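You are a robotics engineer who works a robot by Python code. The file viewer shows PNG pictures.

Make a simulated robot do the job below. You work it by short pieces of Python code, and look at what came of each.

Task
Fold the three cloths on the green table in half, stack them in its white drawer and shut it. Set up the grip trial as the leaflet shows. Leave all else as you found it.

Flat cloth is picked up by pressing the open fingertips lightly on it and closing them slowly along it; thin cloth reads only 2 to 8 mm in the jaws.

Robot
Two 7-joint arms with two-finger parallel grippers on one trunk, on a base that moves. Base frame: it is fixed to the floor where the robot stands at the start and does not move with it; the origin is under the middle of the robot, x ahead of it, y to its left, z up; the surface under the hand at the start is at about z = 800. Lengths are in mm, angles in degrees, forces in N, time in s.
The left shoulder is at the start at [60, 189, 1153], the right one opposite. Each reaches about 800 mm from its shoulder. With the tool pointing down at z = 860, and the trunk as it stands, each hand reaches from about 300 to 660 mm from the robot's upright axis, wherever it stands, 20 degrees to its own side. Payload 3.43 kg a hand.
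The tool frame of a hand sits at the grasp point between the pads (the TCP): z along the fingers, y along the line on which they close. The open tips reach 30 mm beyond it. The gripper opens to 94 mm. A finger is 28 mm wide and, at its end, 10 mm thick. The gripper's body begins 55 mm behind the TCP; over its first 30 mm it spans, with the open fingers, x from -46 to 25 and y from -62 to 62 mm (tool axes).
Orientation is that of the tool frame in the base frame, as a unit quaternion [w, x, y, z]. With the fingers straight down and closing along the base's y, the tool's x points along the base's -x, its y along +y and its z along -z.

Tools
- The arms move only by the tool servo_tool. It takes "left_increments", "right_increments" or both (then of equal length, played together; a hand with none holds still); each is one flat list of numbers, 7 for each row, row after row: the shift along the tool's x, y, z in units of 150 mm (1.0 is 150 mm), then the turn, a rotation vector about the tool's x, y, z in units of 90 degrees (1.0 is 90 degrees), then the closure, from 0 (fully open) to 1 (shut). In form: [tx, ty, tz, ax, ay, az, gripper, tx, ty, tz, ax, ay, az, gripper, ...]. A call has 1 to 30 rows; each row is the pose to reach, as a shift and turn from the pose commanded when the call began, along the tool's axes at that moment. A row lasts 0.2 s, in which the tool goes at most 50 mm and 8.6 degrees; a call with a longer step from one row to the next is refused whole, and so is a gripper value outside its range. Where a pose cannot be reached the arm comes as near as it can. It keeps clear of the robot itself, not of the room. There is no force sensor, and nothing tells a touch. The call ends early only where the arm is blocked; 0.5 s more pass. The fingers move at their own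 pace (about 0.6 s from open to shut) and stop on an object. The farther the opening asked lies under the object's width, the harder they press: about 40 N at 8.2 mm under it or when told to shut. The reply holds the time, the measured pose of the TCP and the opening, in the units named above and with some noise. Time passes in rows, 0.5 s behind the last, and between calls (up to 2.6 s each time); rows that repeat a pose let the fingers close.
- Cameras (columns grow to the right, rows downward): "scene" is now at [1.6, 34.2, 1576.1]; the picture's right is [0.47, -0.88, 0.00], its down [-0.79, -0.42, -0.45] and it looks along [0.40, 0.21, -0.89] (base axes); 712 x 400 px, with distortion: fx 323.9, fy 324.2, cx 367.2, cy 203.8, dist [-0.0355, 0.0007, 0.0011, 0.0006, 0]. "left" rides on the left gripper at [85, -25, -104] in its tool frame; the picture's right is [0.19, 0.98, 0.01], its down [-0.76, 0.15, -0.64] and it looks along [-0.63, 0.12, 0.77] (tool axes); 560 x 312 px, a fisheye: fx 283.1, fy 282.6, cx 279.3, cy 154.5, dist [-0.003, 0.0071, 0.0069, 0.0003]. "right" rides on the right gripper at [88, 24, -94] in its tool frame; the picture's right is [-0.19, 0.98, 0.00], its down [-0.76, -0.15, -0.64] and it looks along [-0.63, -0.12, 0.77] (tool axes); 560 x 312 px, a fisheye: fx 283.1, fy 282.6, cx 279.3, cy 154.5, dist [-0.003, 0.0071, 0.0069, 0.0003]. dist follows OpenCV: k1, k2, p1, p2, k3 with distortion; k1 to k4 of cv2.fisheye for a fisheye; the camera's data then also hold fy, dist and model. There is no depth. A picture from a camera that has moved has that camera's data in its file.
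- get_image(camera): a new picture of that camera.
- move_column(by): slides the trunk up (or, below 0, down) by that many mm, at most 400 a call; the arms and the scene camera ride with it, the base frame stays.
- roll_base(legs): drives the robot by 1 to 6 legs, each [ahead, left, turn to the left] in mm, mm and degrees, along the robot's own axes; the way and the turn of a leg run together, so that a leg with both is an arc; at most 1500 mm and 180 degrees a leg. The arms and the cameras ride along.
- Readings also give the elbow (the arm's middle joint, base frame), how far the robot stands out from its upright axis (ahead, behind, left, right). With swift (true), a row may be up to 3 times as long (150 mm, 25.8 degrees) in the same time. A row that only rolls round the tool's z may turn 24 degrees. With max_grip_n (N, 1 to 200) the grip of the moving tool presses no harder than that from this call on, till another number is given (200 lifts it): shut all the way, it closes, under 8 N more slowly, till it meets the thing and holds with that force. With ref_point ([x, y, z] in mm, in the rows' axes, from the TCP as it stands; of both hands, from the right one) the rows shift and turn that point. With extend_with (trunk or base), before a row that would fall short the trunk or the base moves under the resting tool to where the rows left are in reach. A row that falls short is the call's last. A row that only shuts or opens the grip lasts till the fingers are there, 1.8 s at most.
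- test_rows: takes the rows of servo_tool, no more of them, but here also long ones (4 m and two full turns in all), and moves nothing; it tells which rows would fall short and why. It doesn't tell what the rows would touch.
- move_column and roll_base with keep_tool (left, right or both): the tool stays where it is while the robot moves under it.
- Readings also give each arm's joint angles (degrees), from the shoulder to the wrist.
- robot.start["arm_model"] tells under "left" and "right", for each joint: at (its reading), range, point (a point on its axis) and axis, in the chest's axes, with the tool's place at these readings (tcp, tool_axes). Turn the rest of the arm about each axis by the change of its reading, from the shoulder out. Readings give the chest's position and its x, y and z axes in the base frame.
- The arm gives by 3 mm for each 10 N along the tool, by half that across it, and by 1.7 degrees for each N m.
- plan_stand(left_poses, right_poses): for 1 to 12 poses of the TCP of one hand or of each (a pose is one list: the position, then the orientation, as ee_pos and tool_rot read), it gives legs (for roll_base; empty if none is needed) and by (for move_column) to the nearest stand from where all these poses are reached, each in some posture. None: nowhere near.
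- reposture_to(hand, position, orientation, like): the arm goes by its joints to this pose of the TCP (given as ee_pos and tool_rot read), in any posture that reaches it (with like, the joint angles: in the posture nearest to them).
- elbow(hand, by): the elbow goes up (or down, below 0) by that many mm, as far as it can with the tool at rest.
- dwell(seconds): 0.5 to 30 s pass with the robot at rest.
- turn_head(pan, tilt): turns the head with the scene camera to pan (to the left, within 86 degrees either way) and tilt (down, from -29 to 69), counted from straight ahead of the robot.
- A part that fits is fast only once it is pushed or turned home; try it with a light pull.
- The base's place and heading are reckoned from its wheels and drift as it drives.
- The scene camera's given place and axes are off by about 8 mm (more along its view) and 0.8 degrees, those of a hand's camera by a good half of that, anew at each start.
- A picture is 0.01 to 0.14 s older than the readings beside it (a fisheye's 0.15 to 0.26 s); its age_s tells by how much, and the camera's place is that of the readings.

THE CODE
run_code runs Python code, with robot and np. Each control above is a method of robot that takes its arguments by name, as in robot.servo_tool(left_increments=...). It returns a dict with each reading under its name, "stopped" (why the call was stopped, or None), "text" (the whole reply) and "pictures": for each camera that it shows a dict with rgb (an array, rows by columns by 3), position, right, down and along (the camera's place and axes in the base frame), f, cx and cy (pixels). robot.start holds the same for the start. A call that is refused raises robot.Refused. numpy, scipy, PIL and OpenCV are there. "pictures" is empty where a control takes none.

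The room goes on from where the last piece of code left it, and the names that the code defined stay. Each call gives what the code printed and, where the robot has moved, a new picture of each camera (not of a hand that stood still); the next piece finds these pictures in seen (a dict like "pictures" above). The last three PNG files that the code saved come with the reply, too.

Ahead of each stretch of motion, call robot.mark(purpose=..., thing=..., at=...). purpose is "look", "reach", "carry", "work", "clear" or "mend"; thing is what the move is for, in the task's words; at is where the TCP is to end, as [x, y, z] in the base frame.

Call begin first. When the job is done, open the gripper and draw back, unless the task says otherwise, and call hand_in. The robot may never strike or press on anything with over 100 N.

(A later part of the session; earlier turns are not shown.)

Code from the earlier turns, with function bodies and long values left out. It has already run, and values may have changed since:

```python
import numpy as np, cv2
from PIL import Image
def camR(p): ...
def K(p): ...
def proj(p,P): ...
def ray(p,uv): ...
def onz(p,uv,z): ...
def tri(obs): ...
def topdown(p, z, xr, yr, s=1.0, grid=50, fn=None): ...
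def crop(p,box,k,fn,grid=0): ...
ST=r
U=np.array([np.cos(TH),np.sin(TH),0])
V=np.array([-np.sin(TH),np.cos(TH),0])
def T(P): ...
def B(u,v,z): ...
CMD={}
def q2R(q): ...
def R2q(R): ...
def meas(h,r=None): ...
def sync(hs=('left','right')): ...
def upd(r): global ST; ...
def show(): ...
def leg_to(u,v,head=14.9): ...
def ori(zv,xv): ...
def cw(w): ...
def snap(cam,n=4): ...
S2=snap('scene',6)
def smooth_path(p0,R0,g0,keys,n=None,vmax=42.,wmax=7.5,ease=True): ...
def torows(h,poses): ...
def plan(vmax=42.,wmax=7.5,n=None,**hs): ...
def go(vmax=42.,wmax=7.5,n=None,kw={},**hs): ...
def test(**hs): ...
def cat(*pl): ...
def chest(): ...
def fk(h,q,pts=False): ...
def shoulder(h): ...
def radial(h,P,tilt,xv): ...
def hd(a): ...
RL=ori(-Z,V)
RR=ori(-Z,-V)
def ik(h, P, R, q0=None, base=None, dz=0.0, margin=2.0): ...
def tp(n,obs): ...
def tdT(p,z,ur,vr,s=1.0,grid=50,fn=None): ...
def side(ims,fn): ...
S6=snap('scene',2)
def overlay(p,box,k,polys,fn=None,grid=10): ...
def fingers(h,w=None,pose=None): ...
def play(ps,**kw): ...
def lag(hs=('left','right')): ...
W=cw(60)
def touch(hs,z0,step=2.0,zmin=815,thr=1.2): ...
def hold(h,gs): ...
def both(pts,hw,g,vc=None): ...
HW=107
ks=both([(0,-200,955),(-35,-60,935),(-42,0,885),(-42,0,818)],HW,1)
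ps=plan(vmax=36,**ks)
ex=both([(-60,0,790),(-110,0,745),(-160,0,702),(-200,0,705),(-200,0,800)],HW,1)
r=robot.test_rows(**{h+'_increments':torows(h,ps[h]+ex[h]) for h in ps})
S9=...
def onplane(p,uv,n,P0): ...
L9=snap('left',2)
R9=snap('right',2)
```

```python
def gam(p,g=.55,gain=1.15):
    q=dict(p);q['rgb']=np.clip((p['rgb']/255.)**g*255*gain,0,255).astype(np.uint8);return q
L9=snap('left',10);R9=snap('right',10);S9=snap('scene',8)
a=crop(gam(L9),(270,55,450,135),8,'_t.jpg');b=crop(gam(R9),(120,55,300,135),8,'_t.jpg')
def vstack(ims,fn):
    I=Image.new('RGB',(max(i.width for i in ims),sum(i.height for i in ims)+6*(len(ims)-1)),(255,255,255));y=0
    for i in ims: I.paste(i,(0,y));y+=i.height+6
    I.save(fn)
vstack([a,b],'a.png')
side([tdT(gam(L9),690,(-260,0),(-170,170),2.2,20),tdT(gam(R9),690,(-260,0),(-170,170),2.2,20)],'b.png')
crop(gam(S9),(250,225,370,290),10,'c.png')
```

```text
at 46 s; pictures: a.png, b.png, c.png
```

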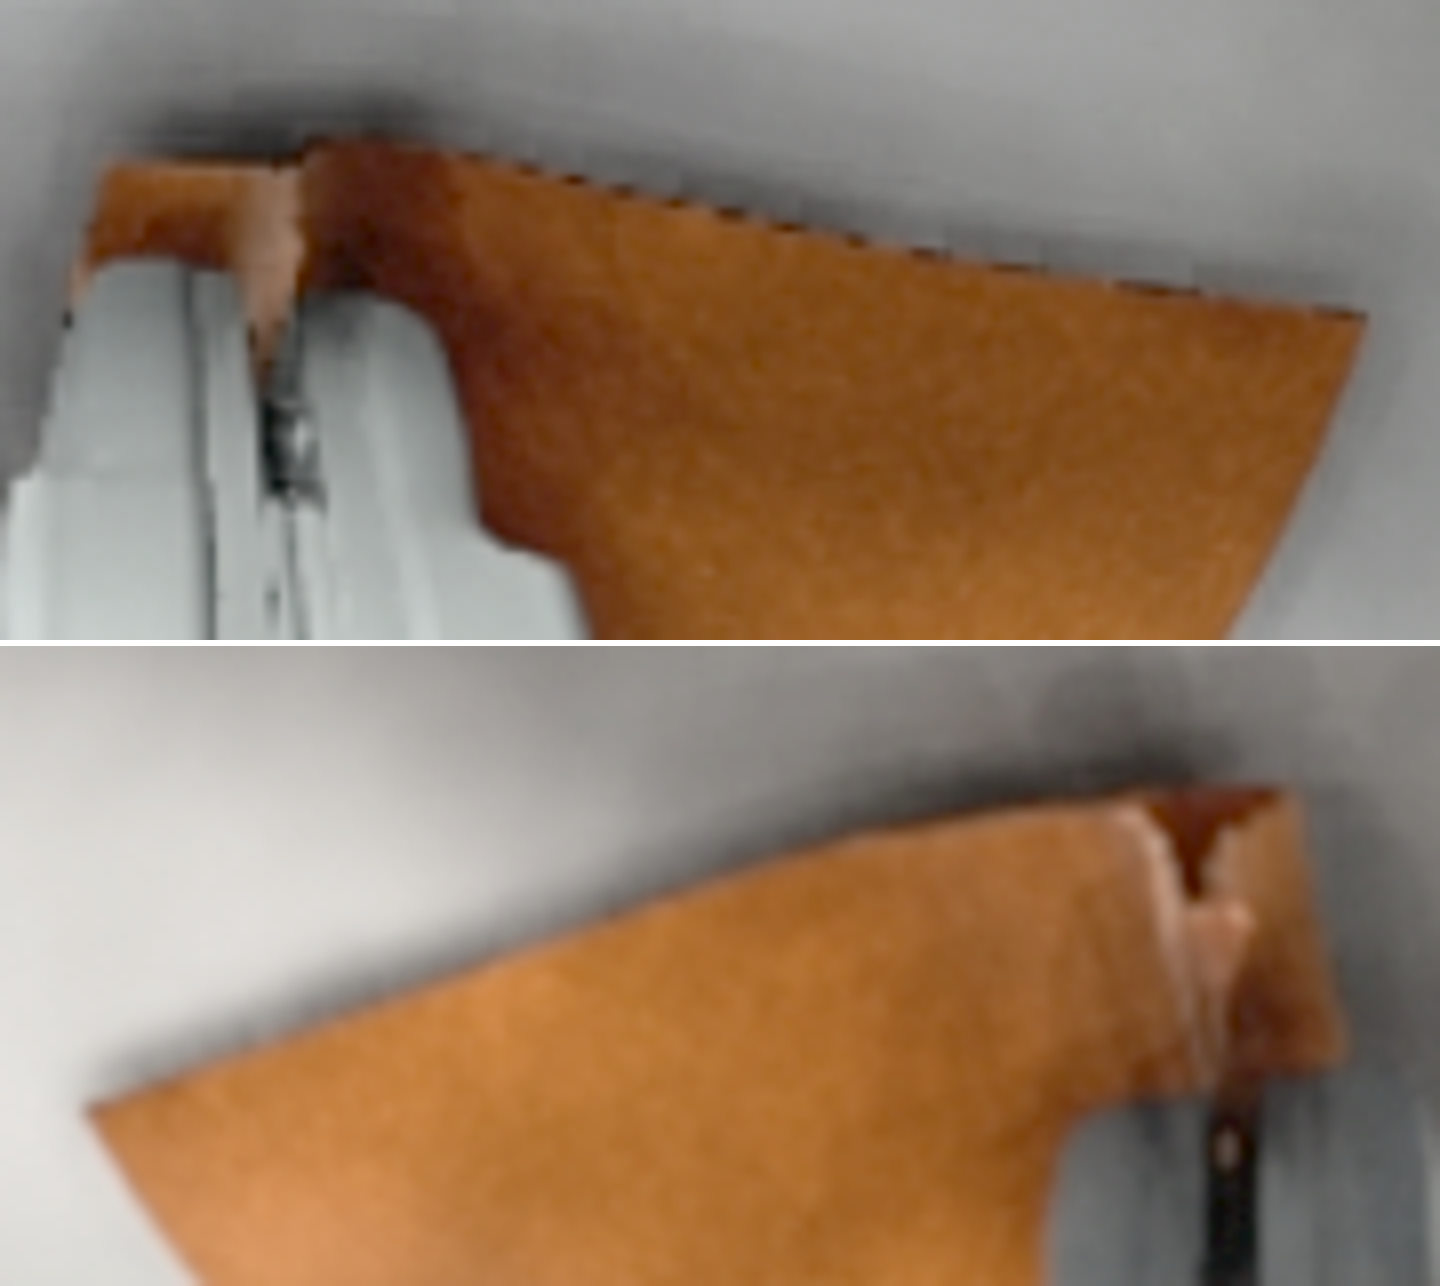

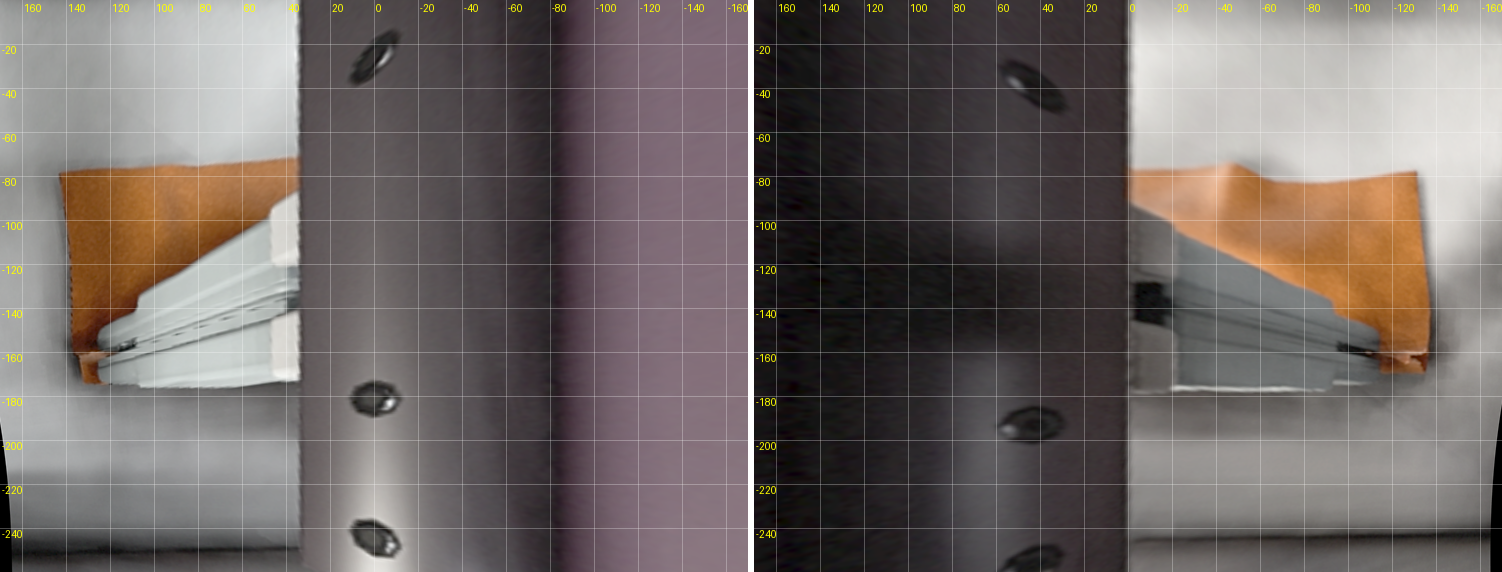

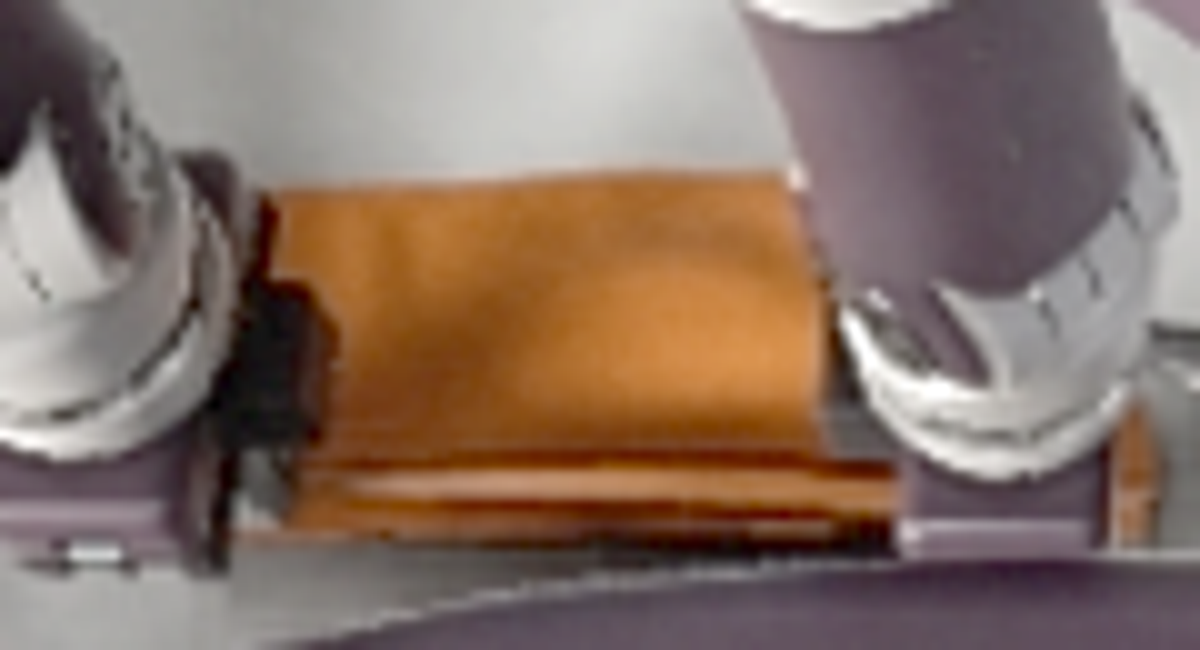

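```python
robot.mark(purpose='clear',thing='orange cloth',at=B(-150,HW,860).tolist())
def bg(pts,hw=HW):
    return dict(left=[(B(u,v+hw,z),RL,cw(w)) for u,v,z,w in pts],right=[(B(u,v-hw,z),RR,cw(w)) for u,v,z,w in pts])
play(bg([(-163,0,720,6),(-167,0,718,14),(-171,0,718,22),(-175,0,718,30),(-182,0,718,30),(-190,0,718,30),(-197,0,719,30),(-199,0,728,30),(-197,0,750,30),(-185,0,785,36),(-165,0,820,46),(-140,0,845,56),(-125,0,855,60)]));show()
L10=snap('left',5);R10=snap('right',5);S10=snap('scene',5)
side([tdT(gam(L10),682,(-260,0),(-170,170),2.2,20),tdT(gam(R10),682,(-260,0),(-170,170),2.2,20)],'b.png')
crop(gam(S10),(250,225,380,295),10,'c.png')
```

```text
left T [-124.9  108.2  854.1] cmd [-125.  107.  855.] z [-0.002 -0.004 -1.   ] x [ 0.002  1.    -0.004] w 59.7 q [15.3, 25.6, 39.1, 119.4, -1.9, -4.0, -104.0]
right T [-126.5 -105.2  856.5] cmd [-125. -107.  855.] z [ 0.001 -0.002 -1.   ] x [ 0.004 -1.     0.002] w 60.4 q [-44.8, 35.4, 27.1, 108.8, -0.8, 8.6, -44.2]
base [-417.1 -144.4    0. ] 15.3 chest z 1152.2 t 49.8 stopped None
at 50 s; pictures: scene, right, left, b.png, c.png
```

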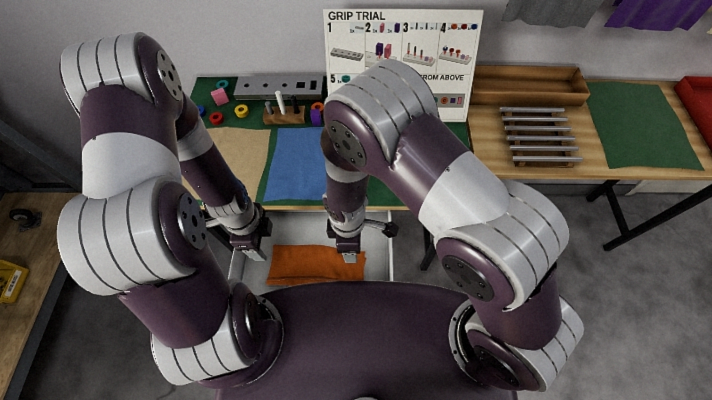

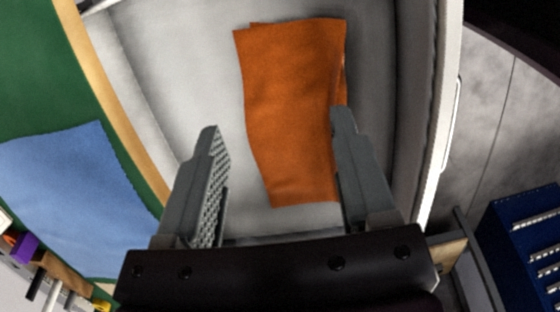

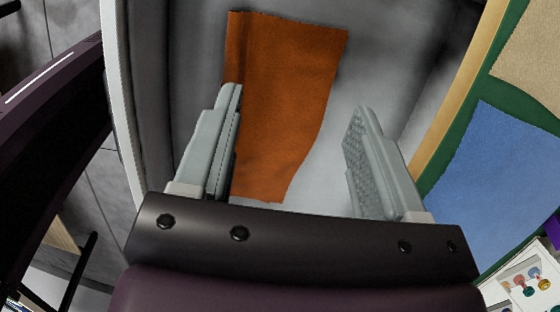

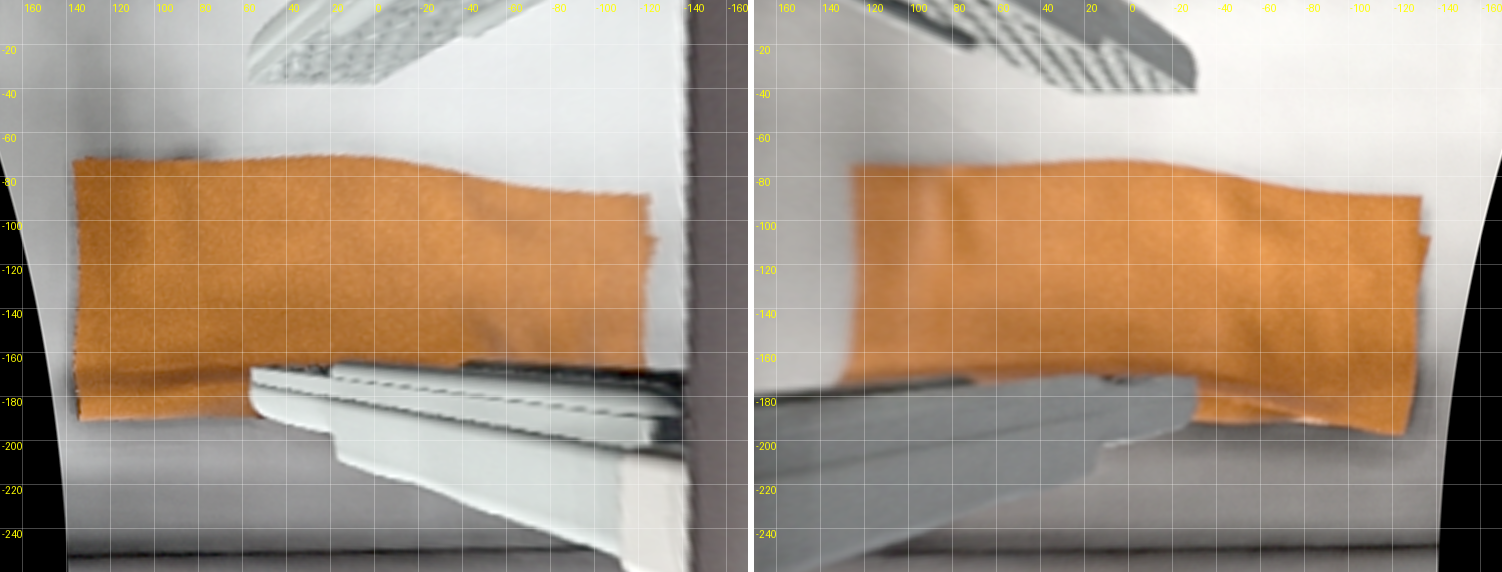

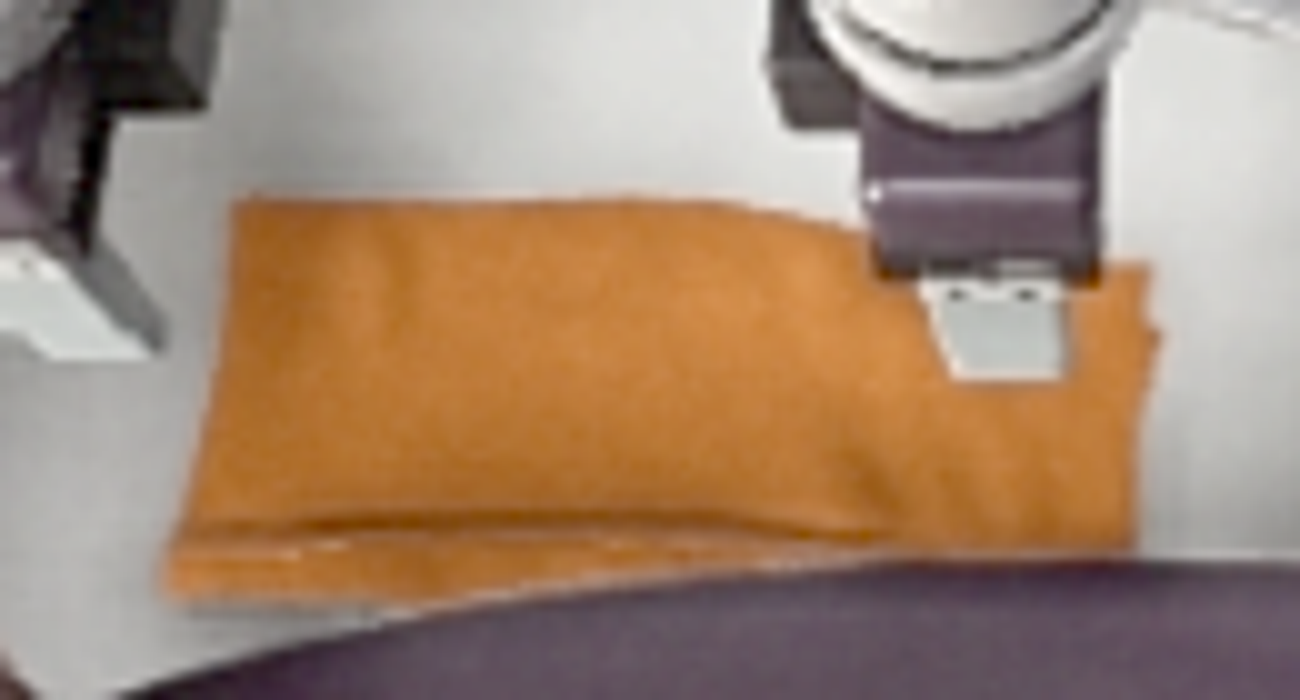

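```python
L10=snap('left',12);R10=snap('right',12)
a=crop(gam(L10,.7,1.3),(210,0,360,90),9,'a.png',10);b=crop(gam(R10,.8,1.1),(222,5,372,115),9,'b.png',10)
tp('left free corner',[(L10,(348.7,30.3)),(R10,(272,207.3))])
tp('right free corner',[(L10,(282,203)),(R10,(233,30.5))])
```

```text
left free corner [-71.5 135.6 673.2] [[-1.7, -0.5], [-1.1, 0.4]]
right free corner [ -87.6 -131.3  675.8] [[-0.7, -0.2], [-1.1, 0.3]]
at 50 s; pictures: a.png, b.png
```

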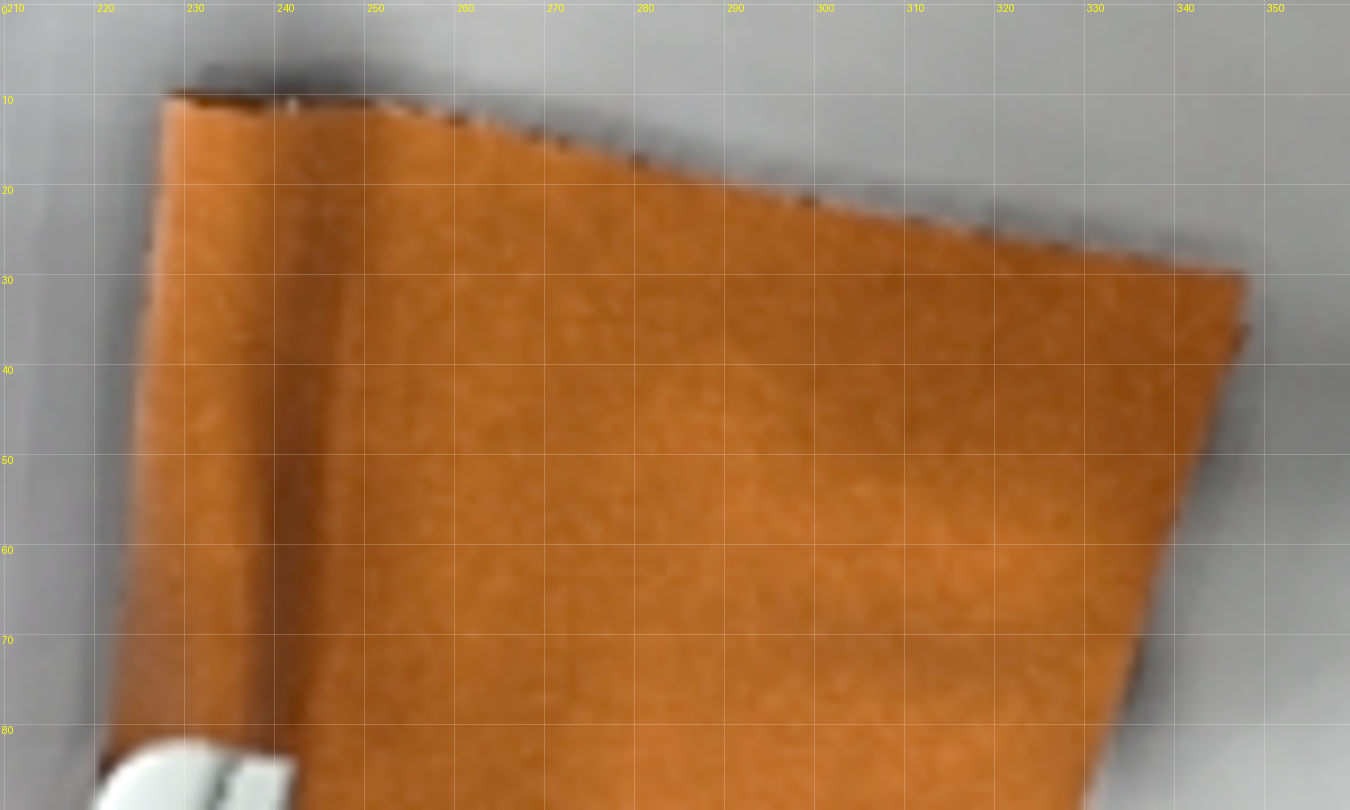

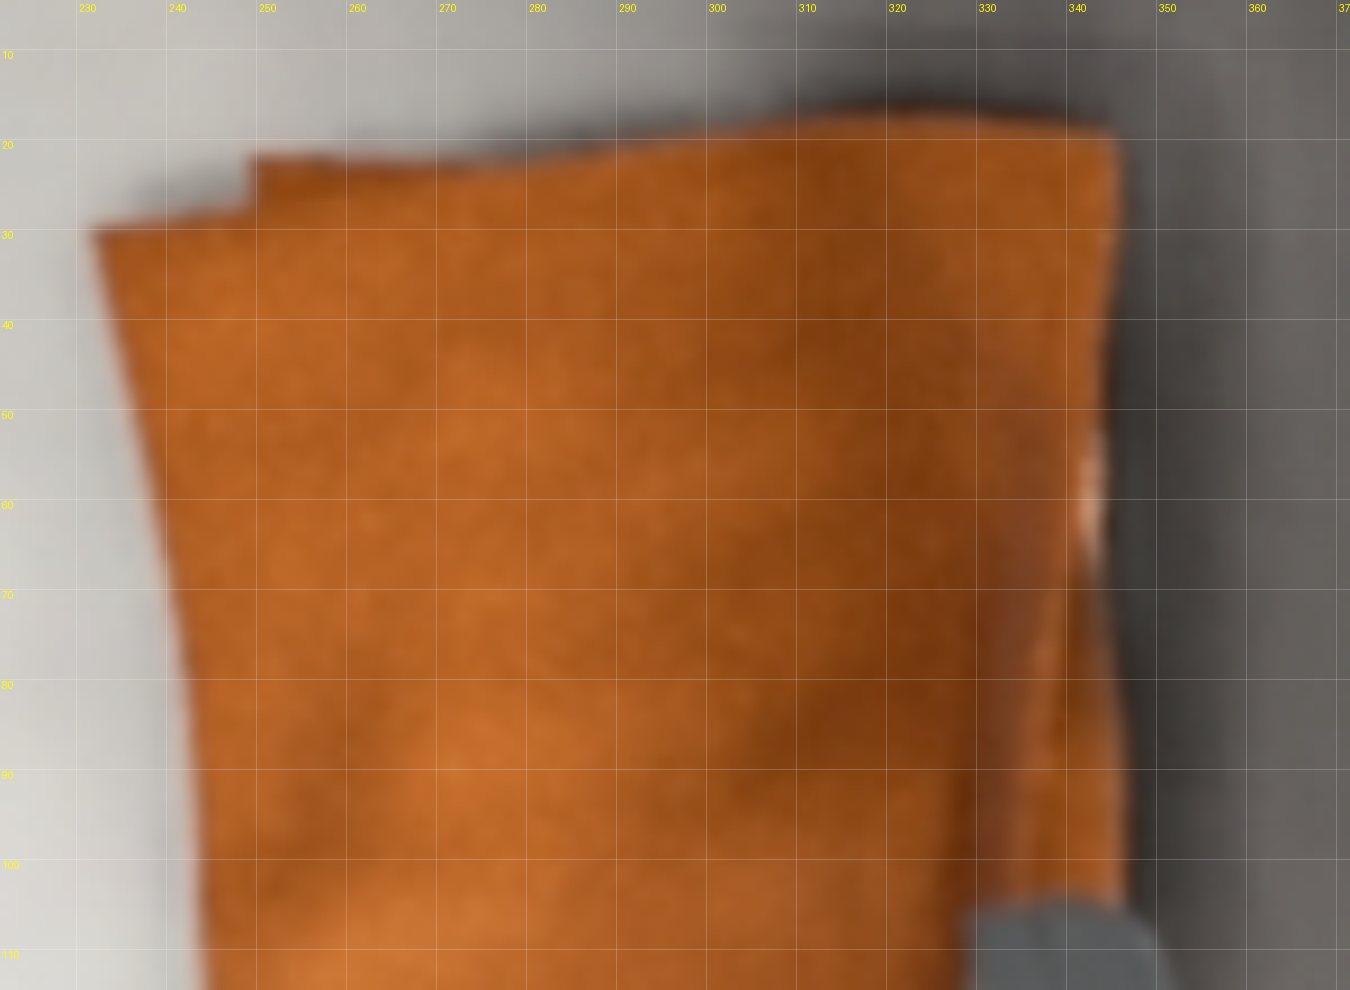

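```python
print('L10',T(onz(L10,[(480,100)],800)).round(),'R10',T(onz(R10,[(99,121),(0,143)],800)).round())
print('S2',T(onz(S2,[(310,204.8),(329.5,154.7),(400.5,162.5),(320,180),(399.5,185)],800)).round().tolist())
print('S6',T(onz(S6,[(361.5,203),(364.7,129),(366,165)],800)).round().tolist(), T(onz(S6,[(371,203),(373.5,128),(468,203)],800)).round().tolist())
gl,gr=(141,110),(139,-106)
ks=dict(left=[(B(-40,110,872),RL,W),(B(80,110,866),RL,W),(B(*gl,840),RL,W)],right=[(B(-40,-106,872),RR,W),(B(80,-106,866),RR,W),(B(*gr,840),RR,W)])
ps=plan(vmax=38,**ks)
r=robot.test_rows(**{h+'_increments':torows(h,ps[h]) for h in ps});print(r['text'])
if 'every row' in r['text']:
    robot.mark(purpose='reach',thing='blue cloth',at=B(*gl,829).tolist())
    play(ps);show();print(lag())
    L11=snap('left',2);R11=snap('right',2)
    side([tdT(L11,800,(-30,320),(-180,190),2,20),tdT(R11,796,(-30,320),(-180,190),2,20)],'a.png')
```

```text
L10 [  8. 144. 800.] R10 [[  -1. -124.  800.]
 [ 145. -135.  800.]]
S2 [[18.0, 145.0, 800.0], [280.0, 139.0, 800.0], [274.0, -134.0, 800.0], [138.0, 141.0, 800.0], [154.0, -140.0, 800.0]]
S6 [[8.0, -129.0, 800.0], [267.0, -134.0, 800.0], [132.0, -140.0, 800.0]] [[8.0, -154.0, 800.0], [271.0, -161.0, 800.0], [10.0, -418.0, 800.0]]
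every row is in reach
left T [141.2 110.8 840.1] cmd [141. 110. 840.] z [-0.002 -0.007 -1.   ] x [ 0.003  1.    -0.007] w 59.7 q [7.5, 64.4, 7.9, 68.6, 0.5, 39.0, -98.5]
right T [ 137.7 -105.4  841.6] cmd [ 139. -106.  840.] z [ 0.001 -0.002 -1.   ] x [ 0.001 -1.     0.002] w 60.4 q [-24.6, 73.2, 3.6, 54.2, -0.2, 48.7, -64.9]
base [-417.1 -144.4    0. ] 15.3 chest z 1151.3 t 52.7 stopped None
{'left': [0.2, 0.8, 0.1], 'right': [-1.3, 0.6, 1.6]}
at 53 s; pictures: scene, right, left, a.png
```

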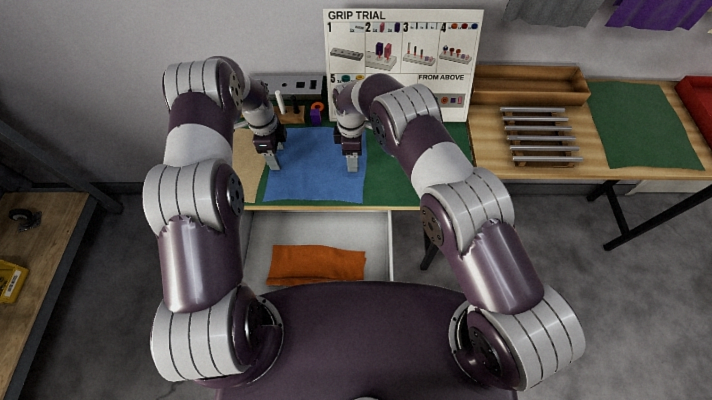

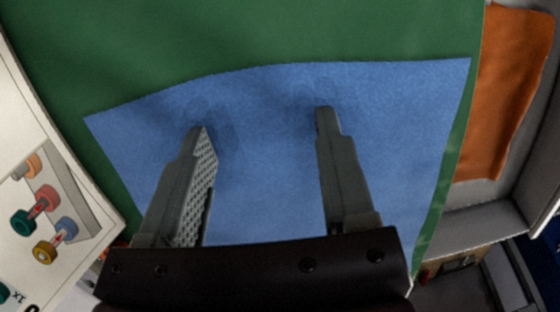

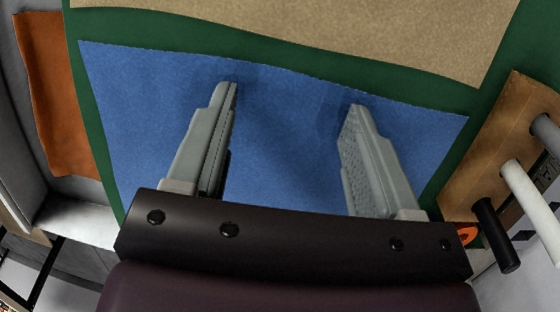

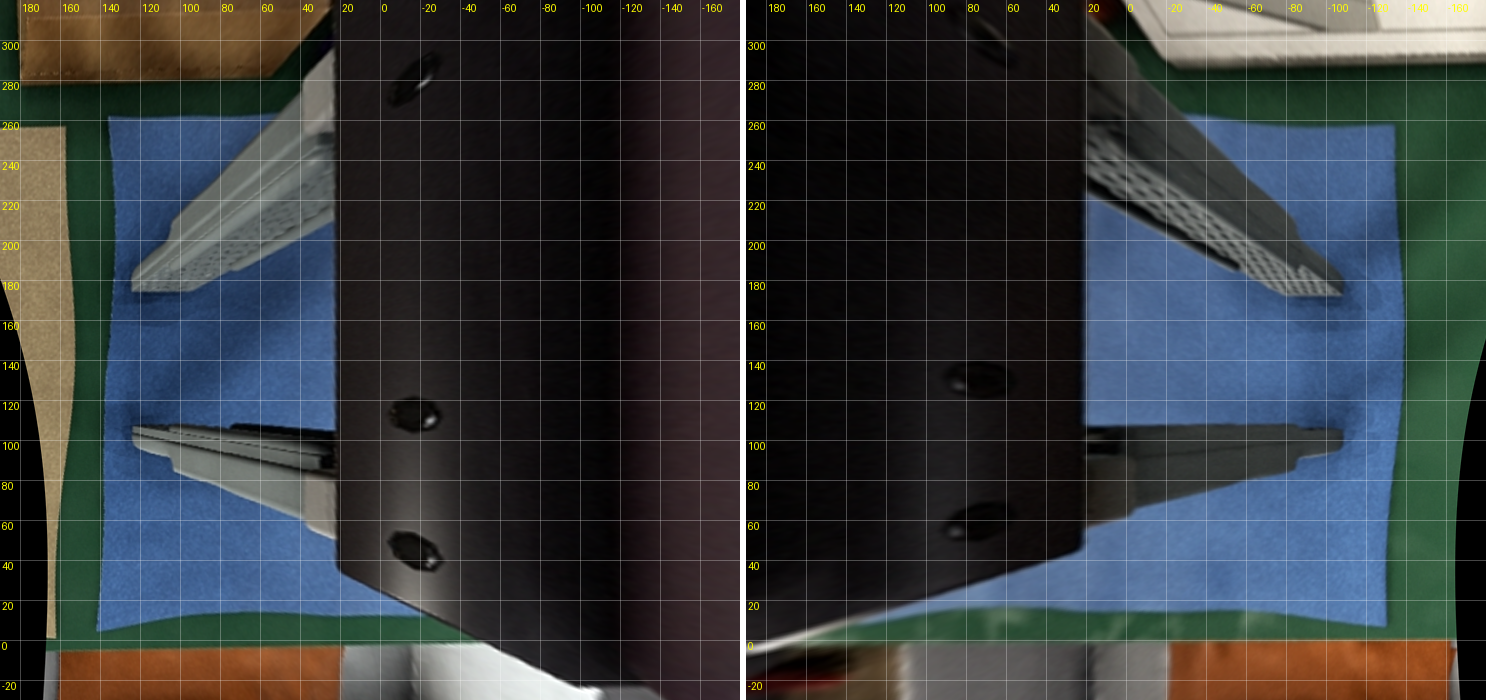

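```python
go(vmax=7,left=[(B(*gl,827),RL,W)],right=[(B(*gr,827),RR,W)]);l=lag();print(l)
if min(l['left'][2],l['right'][2]-1.3)>1.0:
    robot.mark(purpose='work',thing='blue cloth',at=B(60,110,958).tolist())
    gs=list(np.linspace(W,1,10)[1:])+[1]
    play({h:hold(h,gs) for h in('left','right')});print(ST['left_gripper_width'],ST['right_gripper_width'])
    if min(ST['left_gripper_width'],ST['right_gripper_width'])>1.0:
        go(vmax=22,left=[(B(133,110,880),RL,1),(B(100,110,935),RL,1),(B(50,110,950),RL,1)],right=[(B(131,-106,880),RR,1),(B(100,-106,935),RR,1),(B(50,-106,950),RR,1)])
show()
```

```text
{'left': [-0.2, 1.2, 2.8], 'right': [-1.3, 0.9, 3.5]}
1.9 1.9
left T [ 50.  111.2 949.6] cmd [ 50. 110. 950.] z [ 0.001 -0.002 -1.   ] x [ 0.003  1.    -0.002] w 1.9 q [9.1, 34.4, 14.4, 97.3, 0.2, 33.7, -99.9]
right T [  48.2 -104.6  951.5] cmd [  50. -106.  950.] z [ 0.002 -0.003 -1.   ] x [ 0.001 -1.     0.003] w 1.9 q [-29.4, 42.4, 11.5, 83.9, -0.4, 42.2, -59.8]
base [-417.1 -144.4    0. ] 15.3 chest z 1151.4 t 60.0 stopped None
at 60 s; pictures: scene, right, left
```

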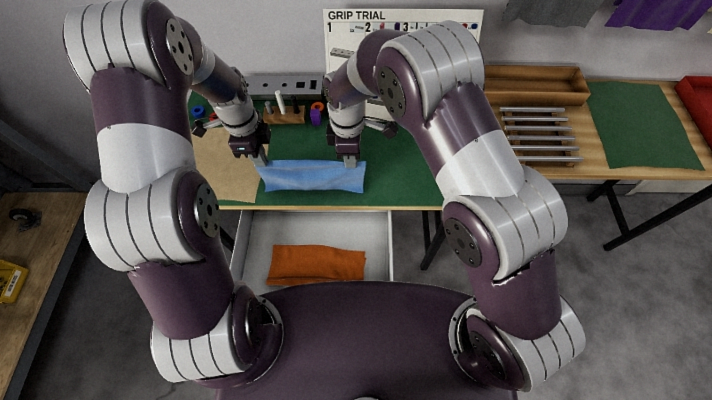

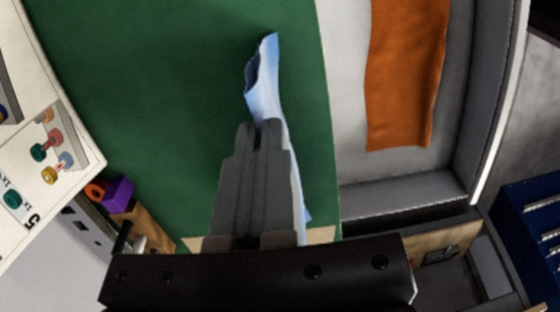

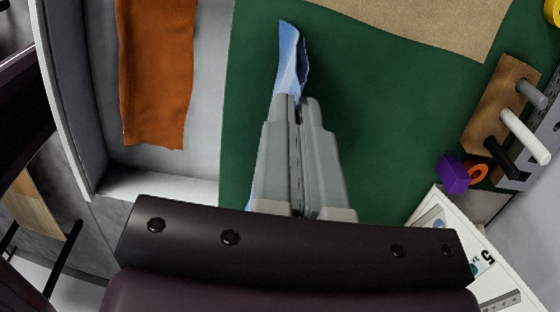

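```python
robot.mark(purpose='carry',thing='blue cloth',at=B(-162,110,724).tolist())
HW=108
p1=plan(vmax=26,**both([(-22,2,944),(-42,2,900),(-50,2,838)],HW,1))
sv=dict(CMD)
for h in p1: CMD[h]=p1[h][-1][:2]
p2=plan(vmax=16,**both([(-68,2,812),(-116,2,768),(-162,2,724)],HW,1));CMD.update(sv)
play(cat(p1,p2));show();print(lag())
L12=snap('left',5);R12=snap('right',5);S12=snap('scene',3)
side([tdT(gam(L12),680,(-260,0),(-170,170),2.2,20),tdT(gam(R12),680,(-260,0),(-170,170),2.2,20)],'b.png')
a=crop(gam(L12),(250,45,470,135),6,'_t.jpg');b=crop(gam(R12),(100,45,320,135),6,'_t.jpg');vstack([a,b],'a.png')
```

```text
left T [-162.3  111.2  723.3] cmd [-162.  110.  724.] z [-0.002 -0.001 -1.   ] x [ 0.003  1.    -0.001] w 1.9 q [18.8, 54.5, 43.3, 105.4, -0.2, -23.1, -109.3]
right T [-163.6 -105.2  725.5] cmd [-162. -106.  724.] z [-0.002 -0.001 -1.   ] x [ 0.001 -1.     0.001] w 1.9 q [-49.8, 52.9, 41.9, 89.0, 0.6, -3.8, -40.3]
base [-417.1 -144.4    0. ] 15.3 chest z 1155.0 t 64.8 stopped None
{'left': [-0.3, 1.2, -0.7], 'right': [-1.6, 0.8, 1.5]}
at 65 s; pictures: scene, right, left, b.png, a.png
```

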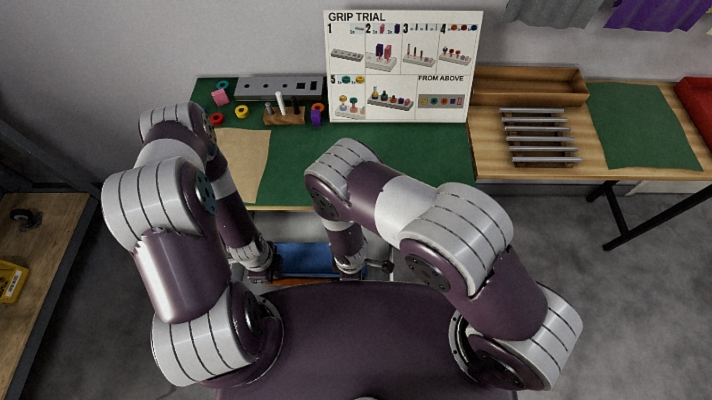

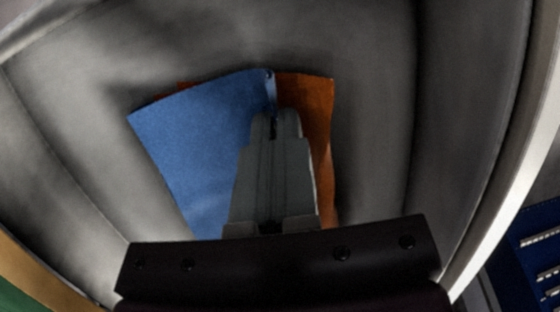

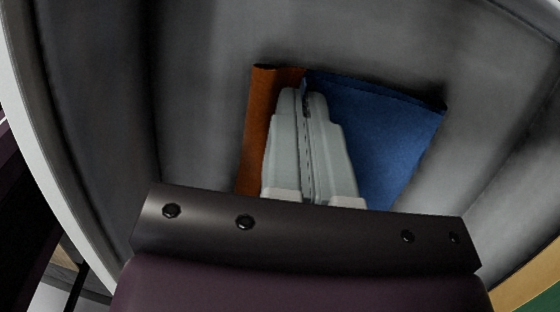

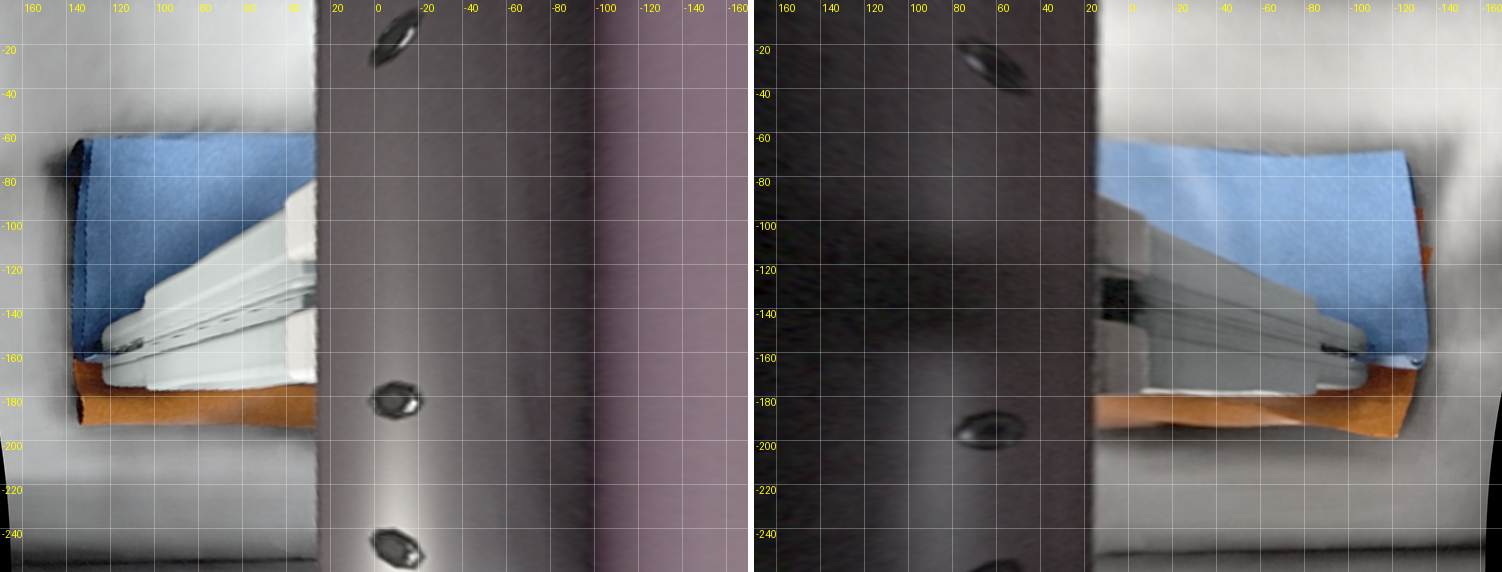

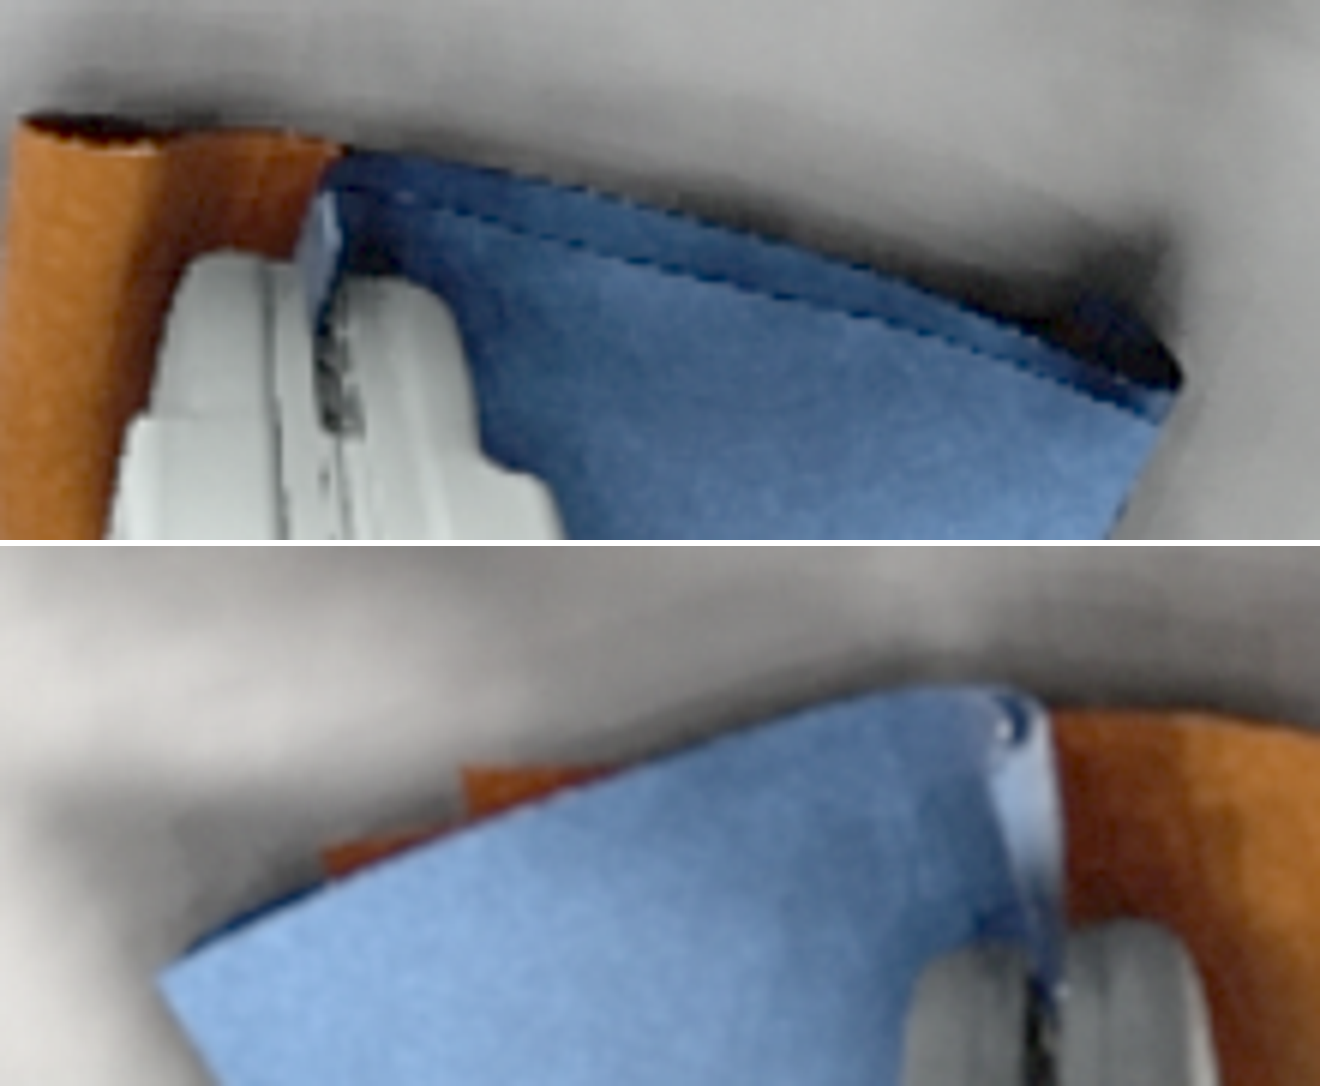

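```python
robot.mark(purpose='carry',thing='blue cloth',at=B(-176,110,727).tolist())
play(bg([(-167,2,727,0),(-172,2,728,0),(-176,2,727,0)],HW))
robot.mark(purpose='clear',thing='blue cloth',at=B(-125,110,855).tolist())
play(bg([(-179,2,726,6),(-183,2,726,14),(-187,2,726,22),(-190,2,726,28),(-197,2,726,28),(-203,2,726,28),(-207,2,728,28),(-207,2,738,28),(-203,2,758,30),(-190,2,790,36),(-168,2,822,46),(-142,2,846,56),(-125,2,856,60)],HW));show()
L13=snap('left',6);R13=snap('right',6);S13=snap('scene',5)
side([tdT(gam(L13),680,(-260,0),(-170,170),2.2,20),tdT(gam(R13),680,(-260,0),(-170,170),2.2,20)],'b.png')
crop(gam(S13),(250,225,380,295),10,'c.png')
a=crop(gam(L13),(205,0,375,60),8,'_t.jpg');b=crop(gam(R13),(200,0,370,60),8,'_t.jpg');vstack([a,b],'a.png')
```

```text
left T [-125.6  110.8  855.8] cmd [-125.  110.  856.] z [ 0.003 -0.    -1.   ] x [ 0.003  1.    -0.   ] w 60.0 q [15.9, 29.8, 33.2, 123.3, 0.1, -6.5, -106.6]
right T [-126.9 -105.5  857.6] cmd [-125. -106.  856.] z [-0.002 -0.001 -1.   ] x [ 0.001 -1.     0.001] w 60.0 q [-44.7, 28.8, 39.1, 100.9, -0.2, 11.2, -44.7]
base [-417.1 -144.4    0. ] 15.3 chest z 1155.1 t 68.9 stopped None
at 69 s; pictures: scene, right, left, b.png, c.png, a.png
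```

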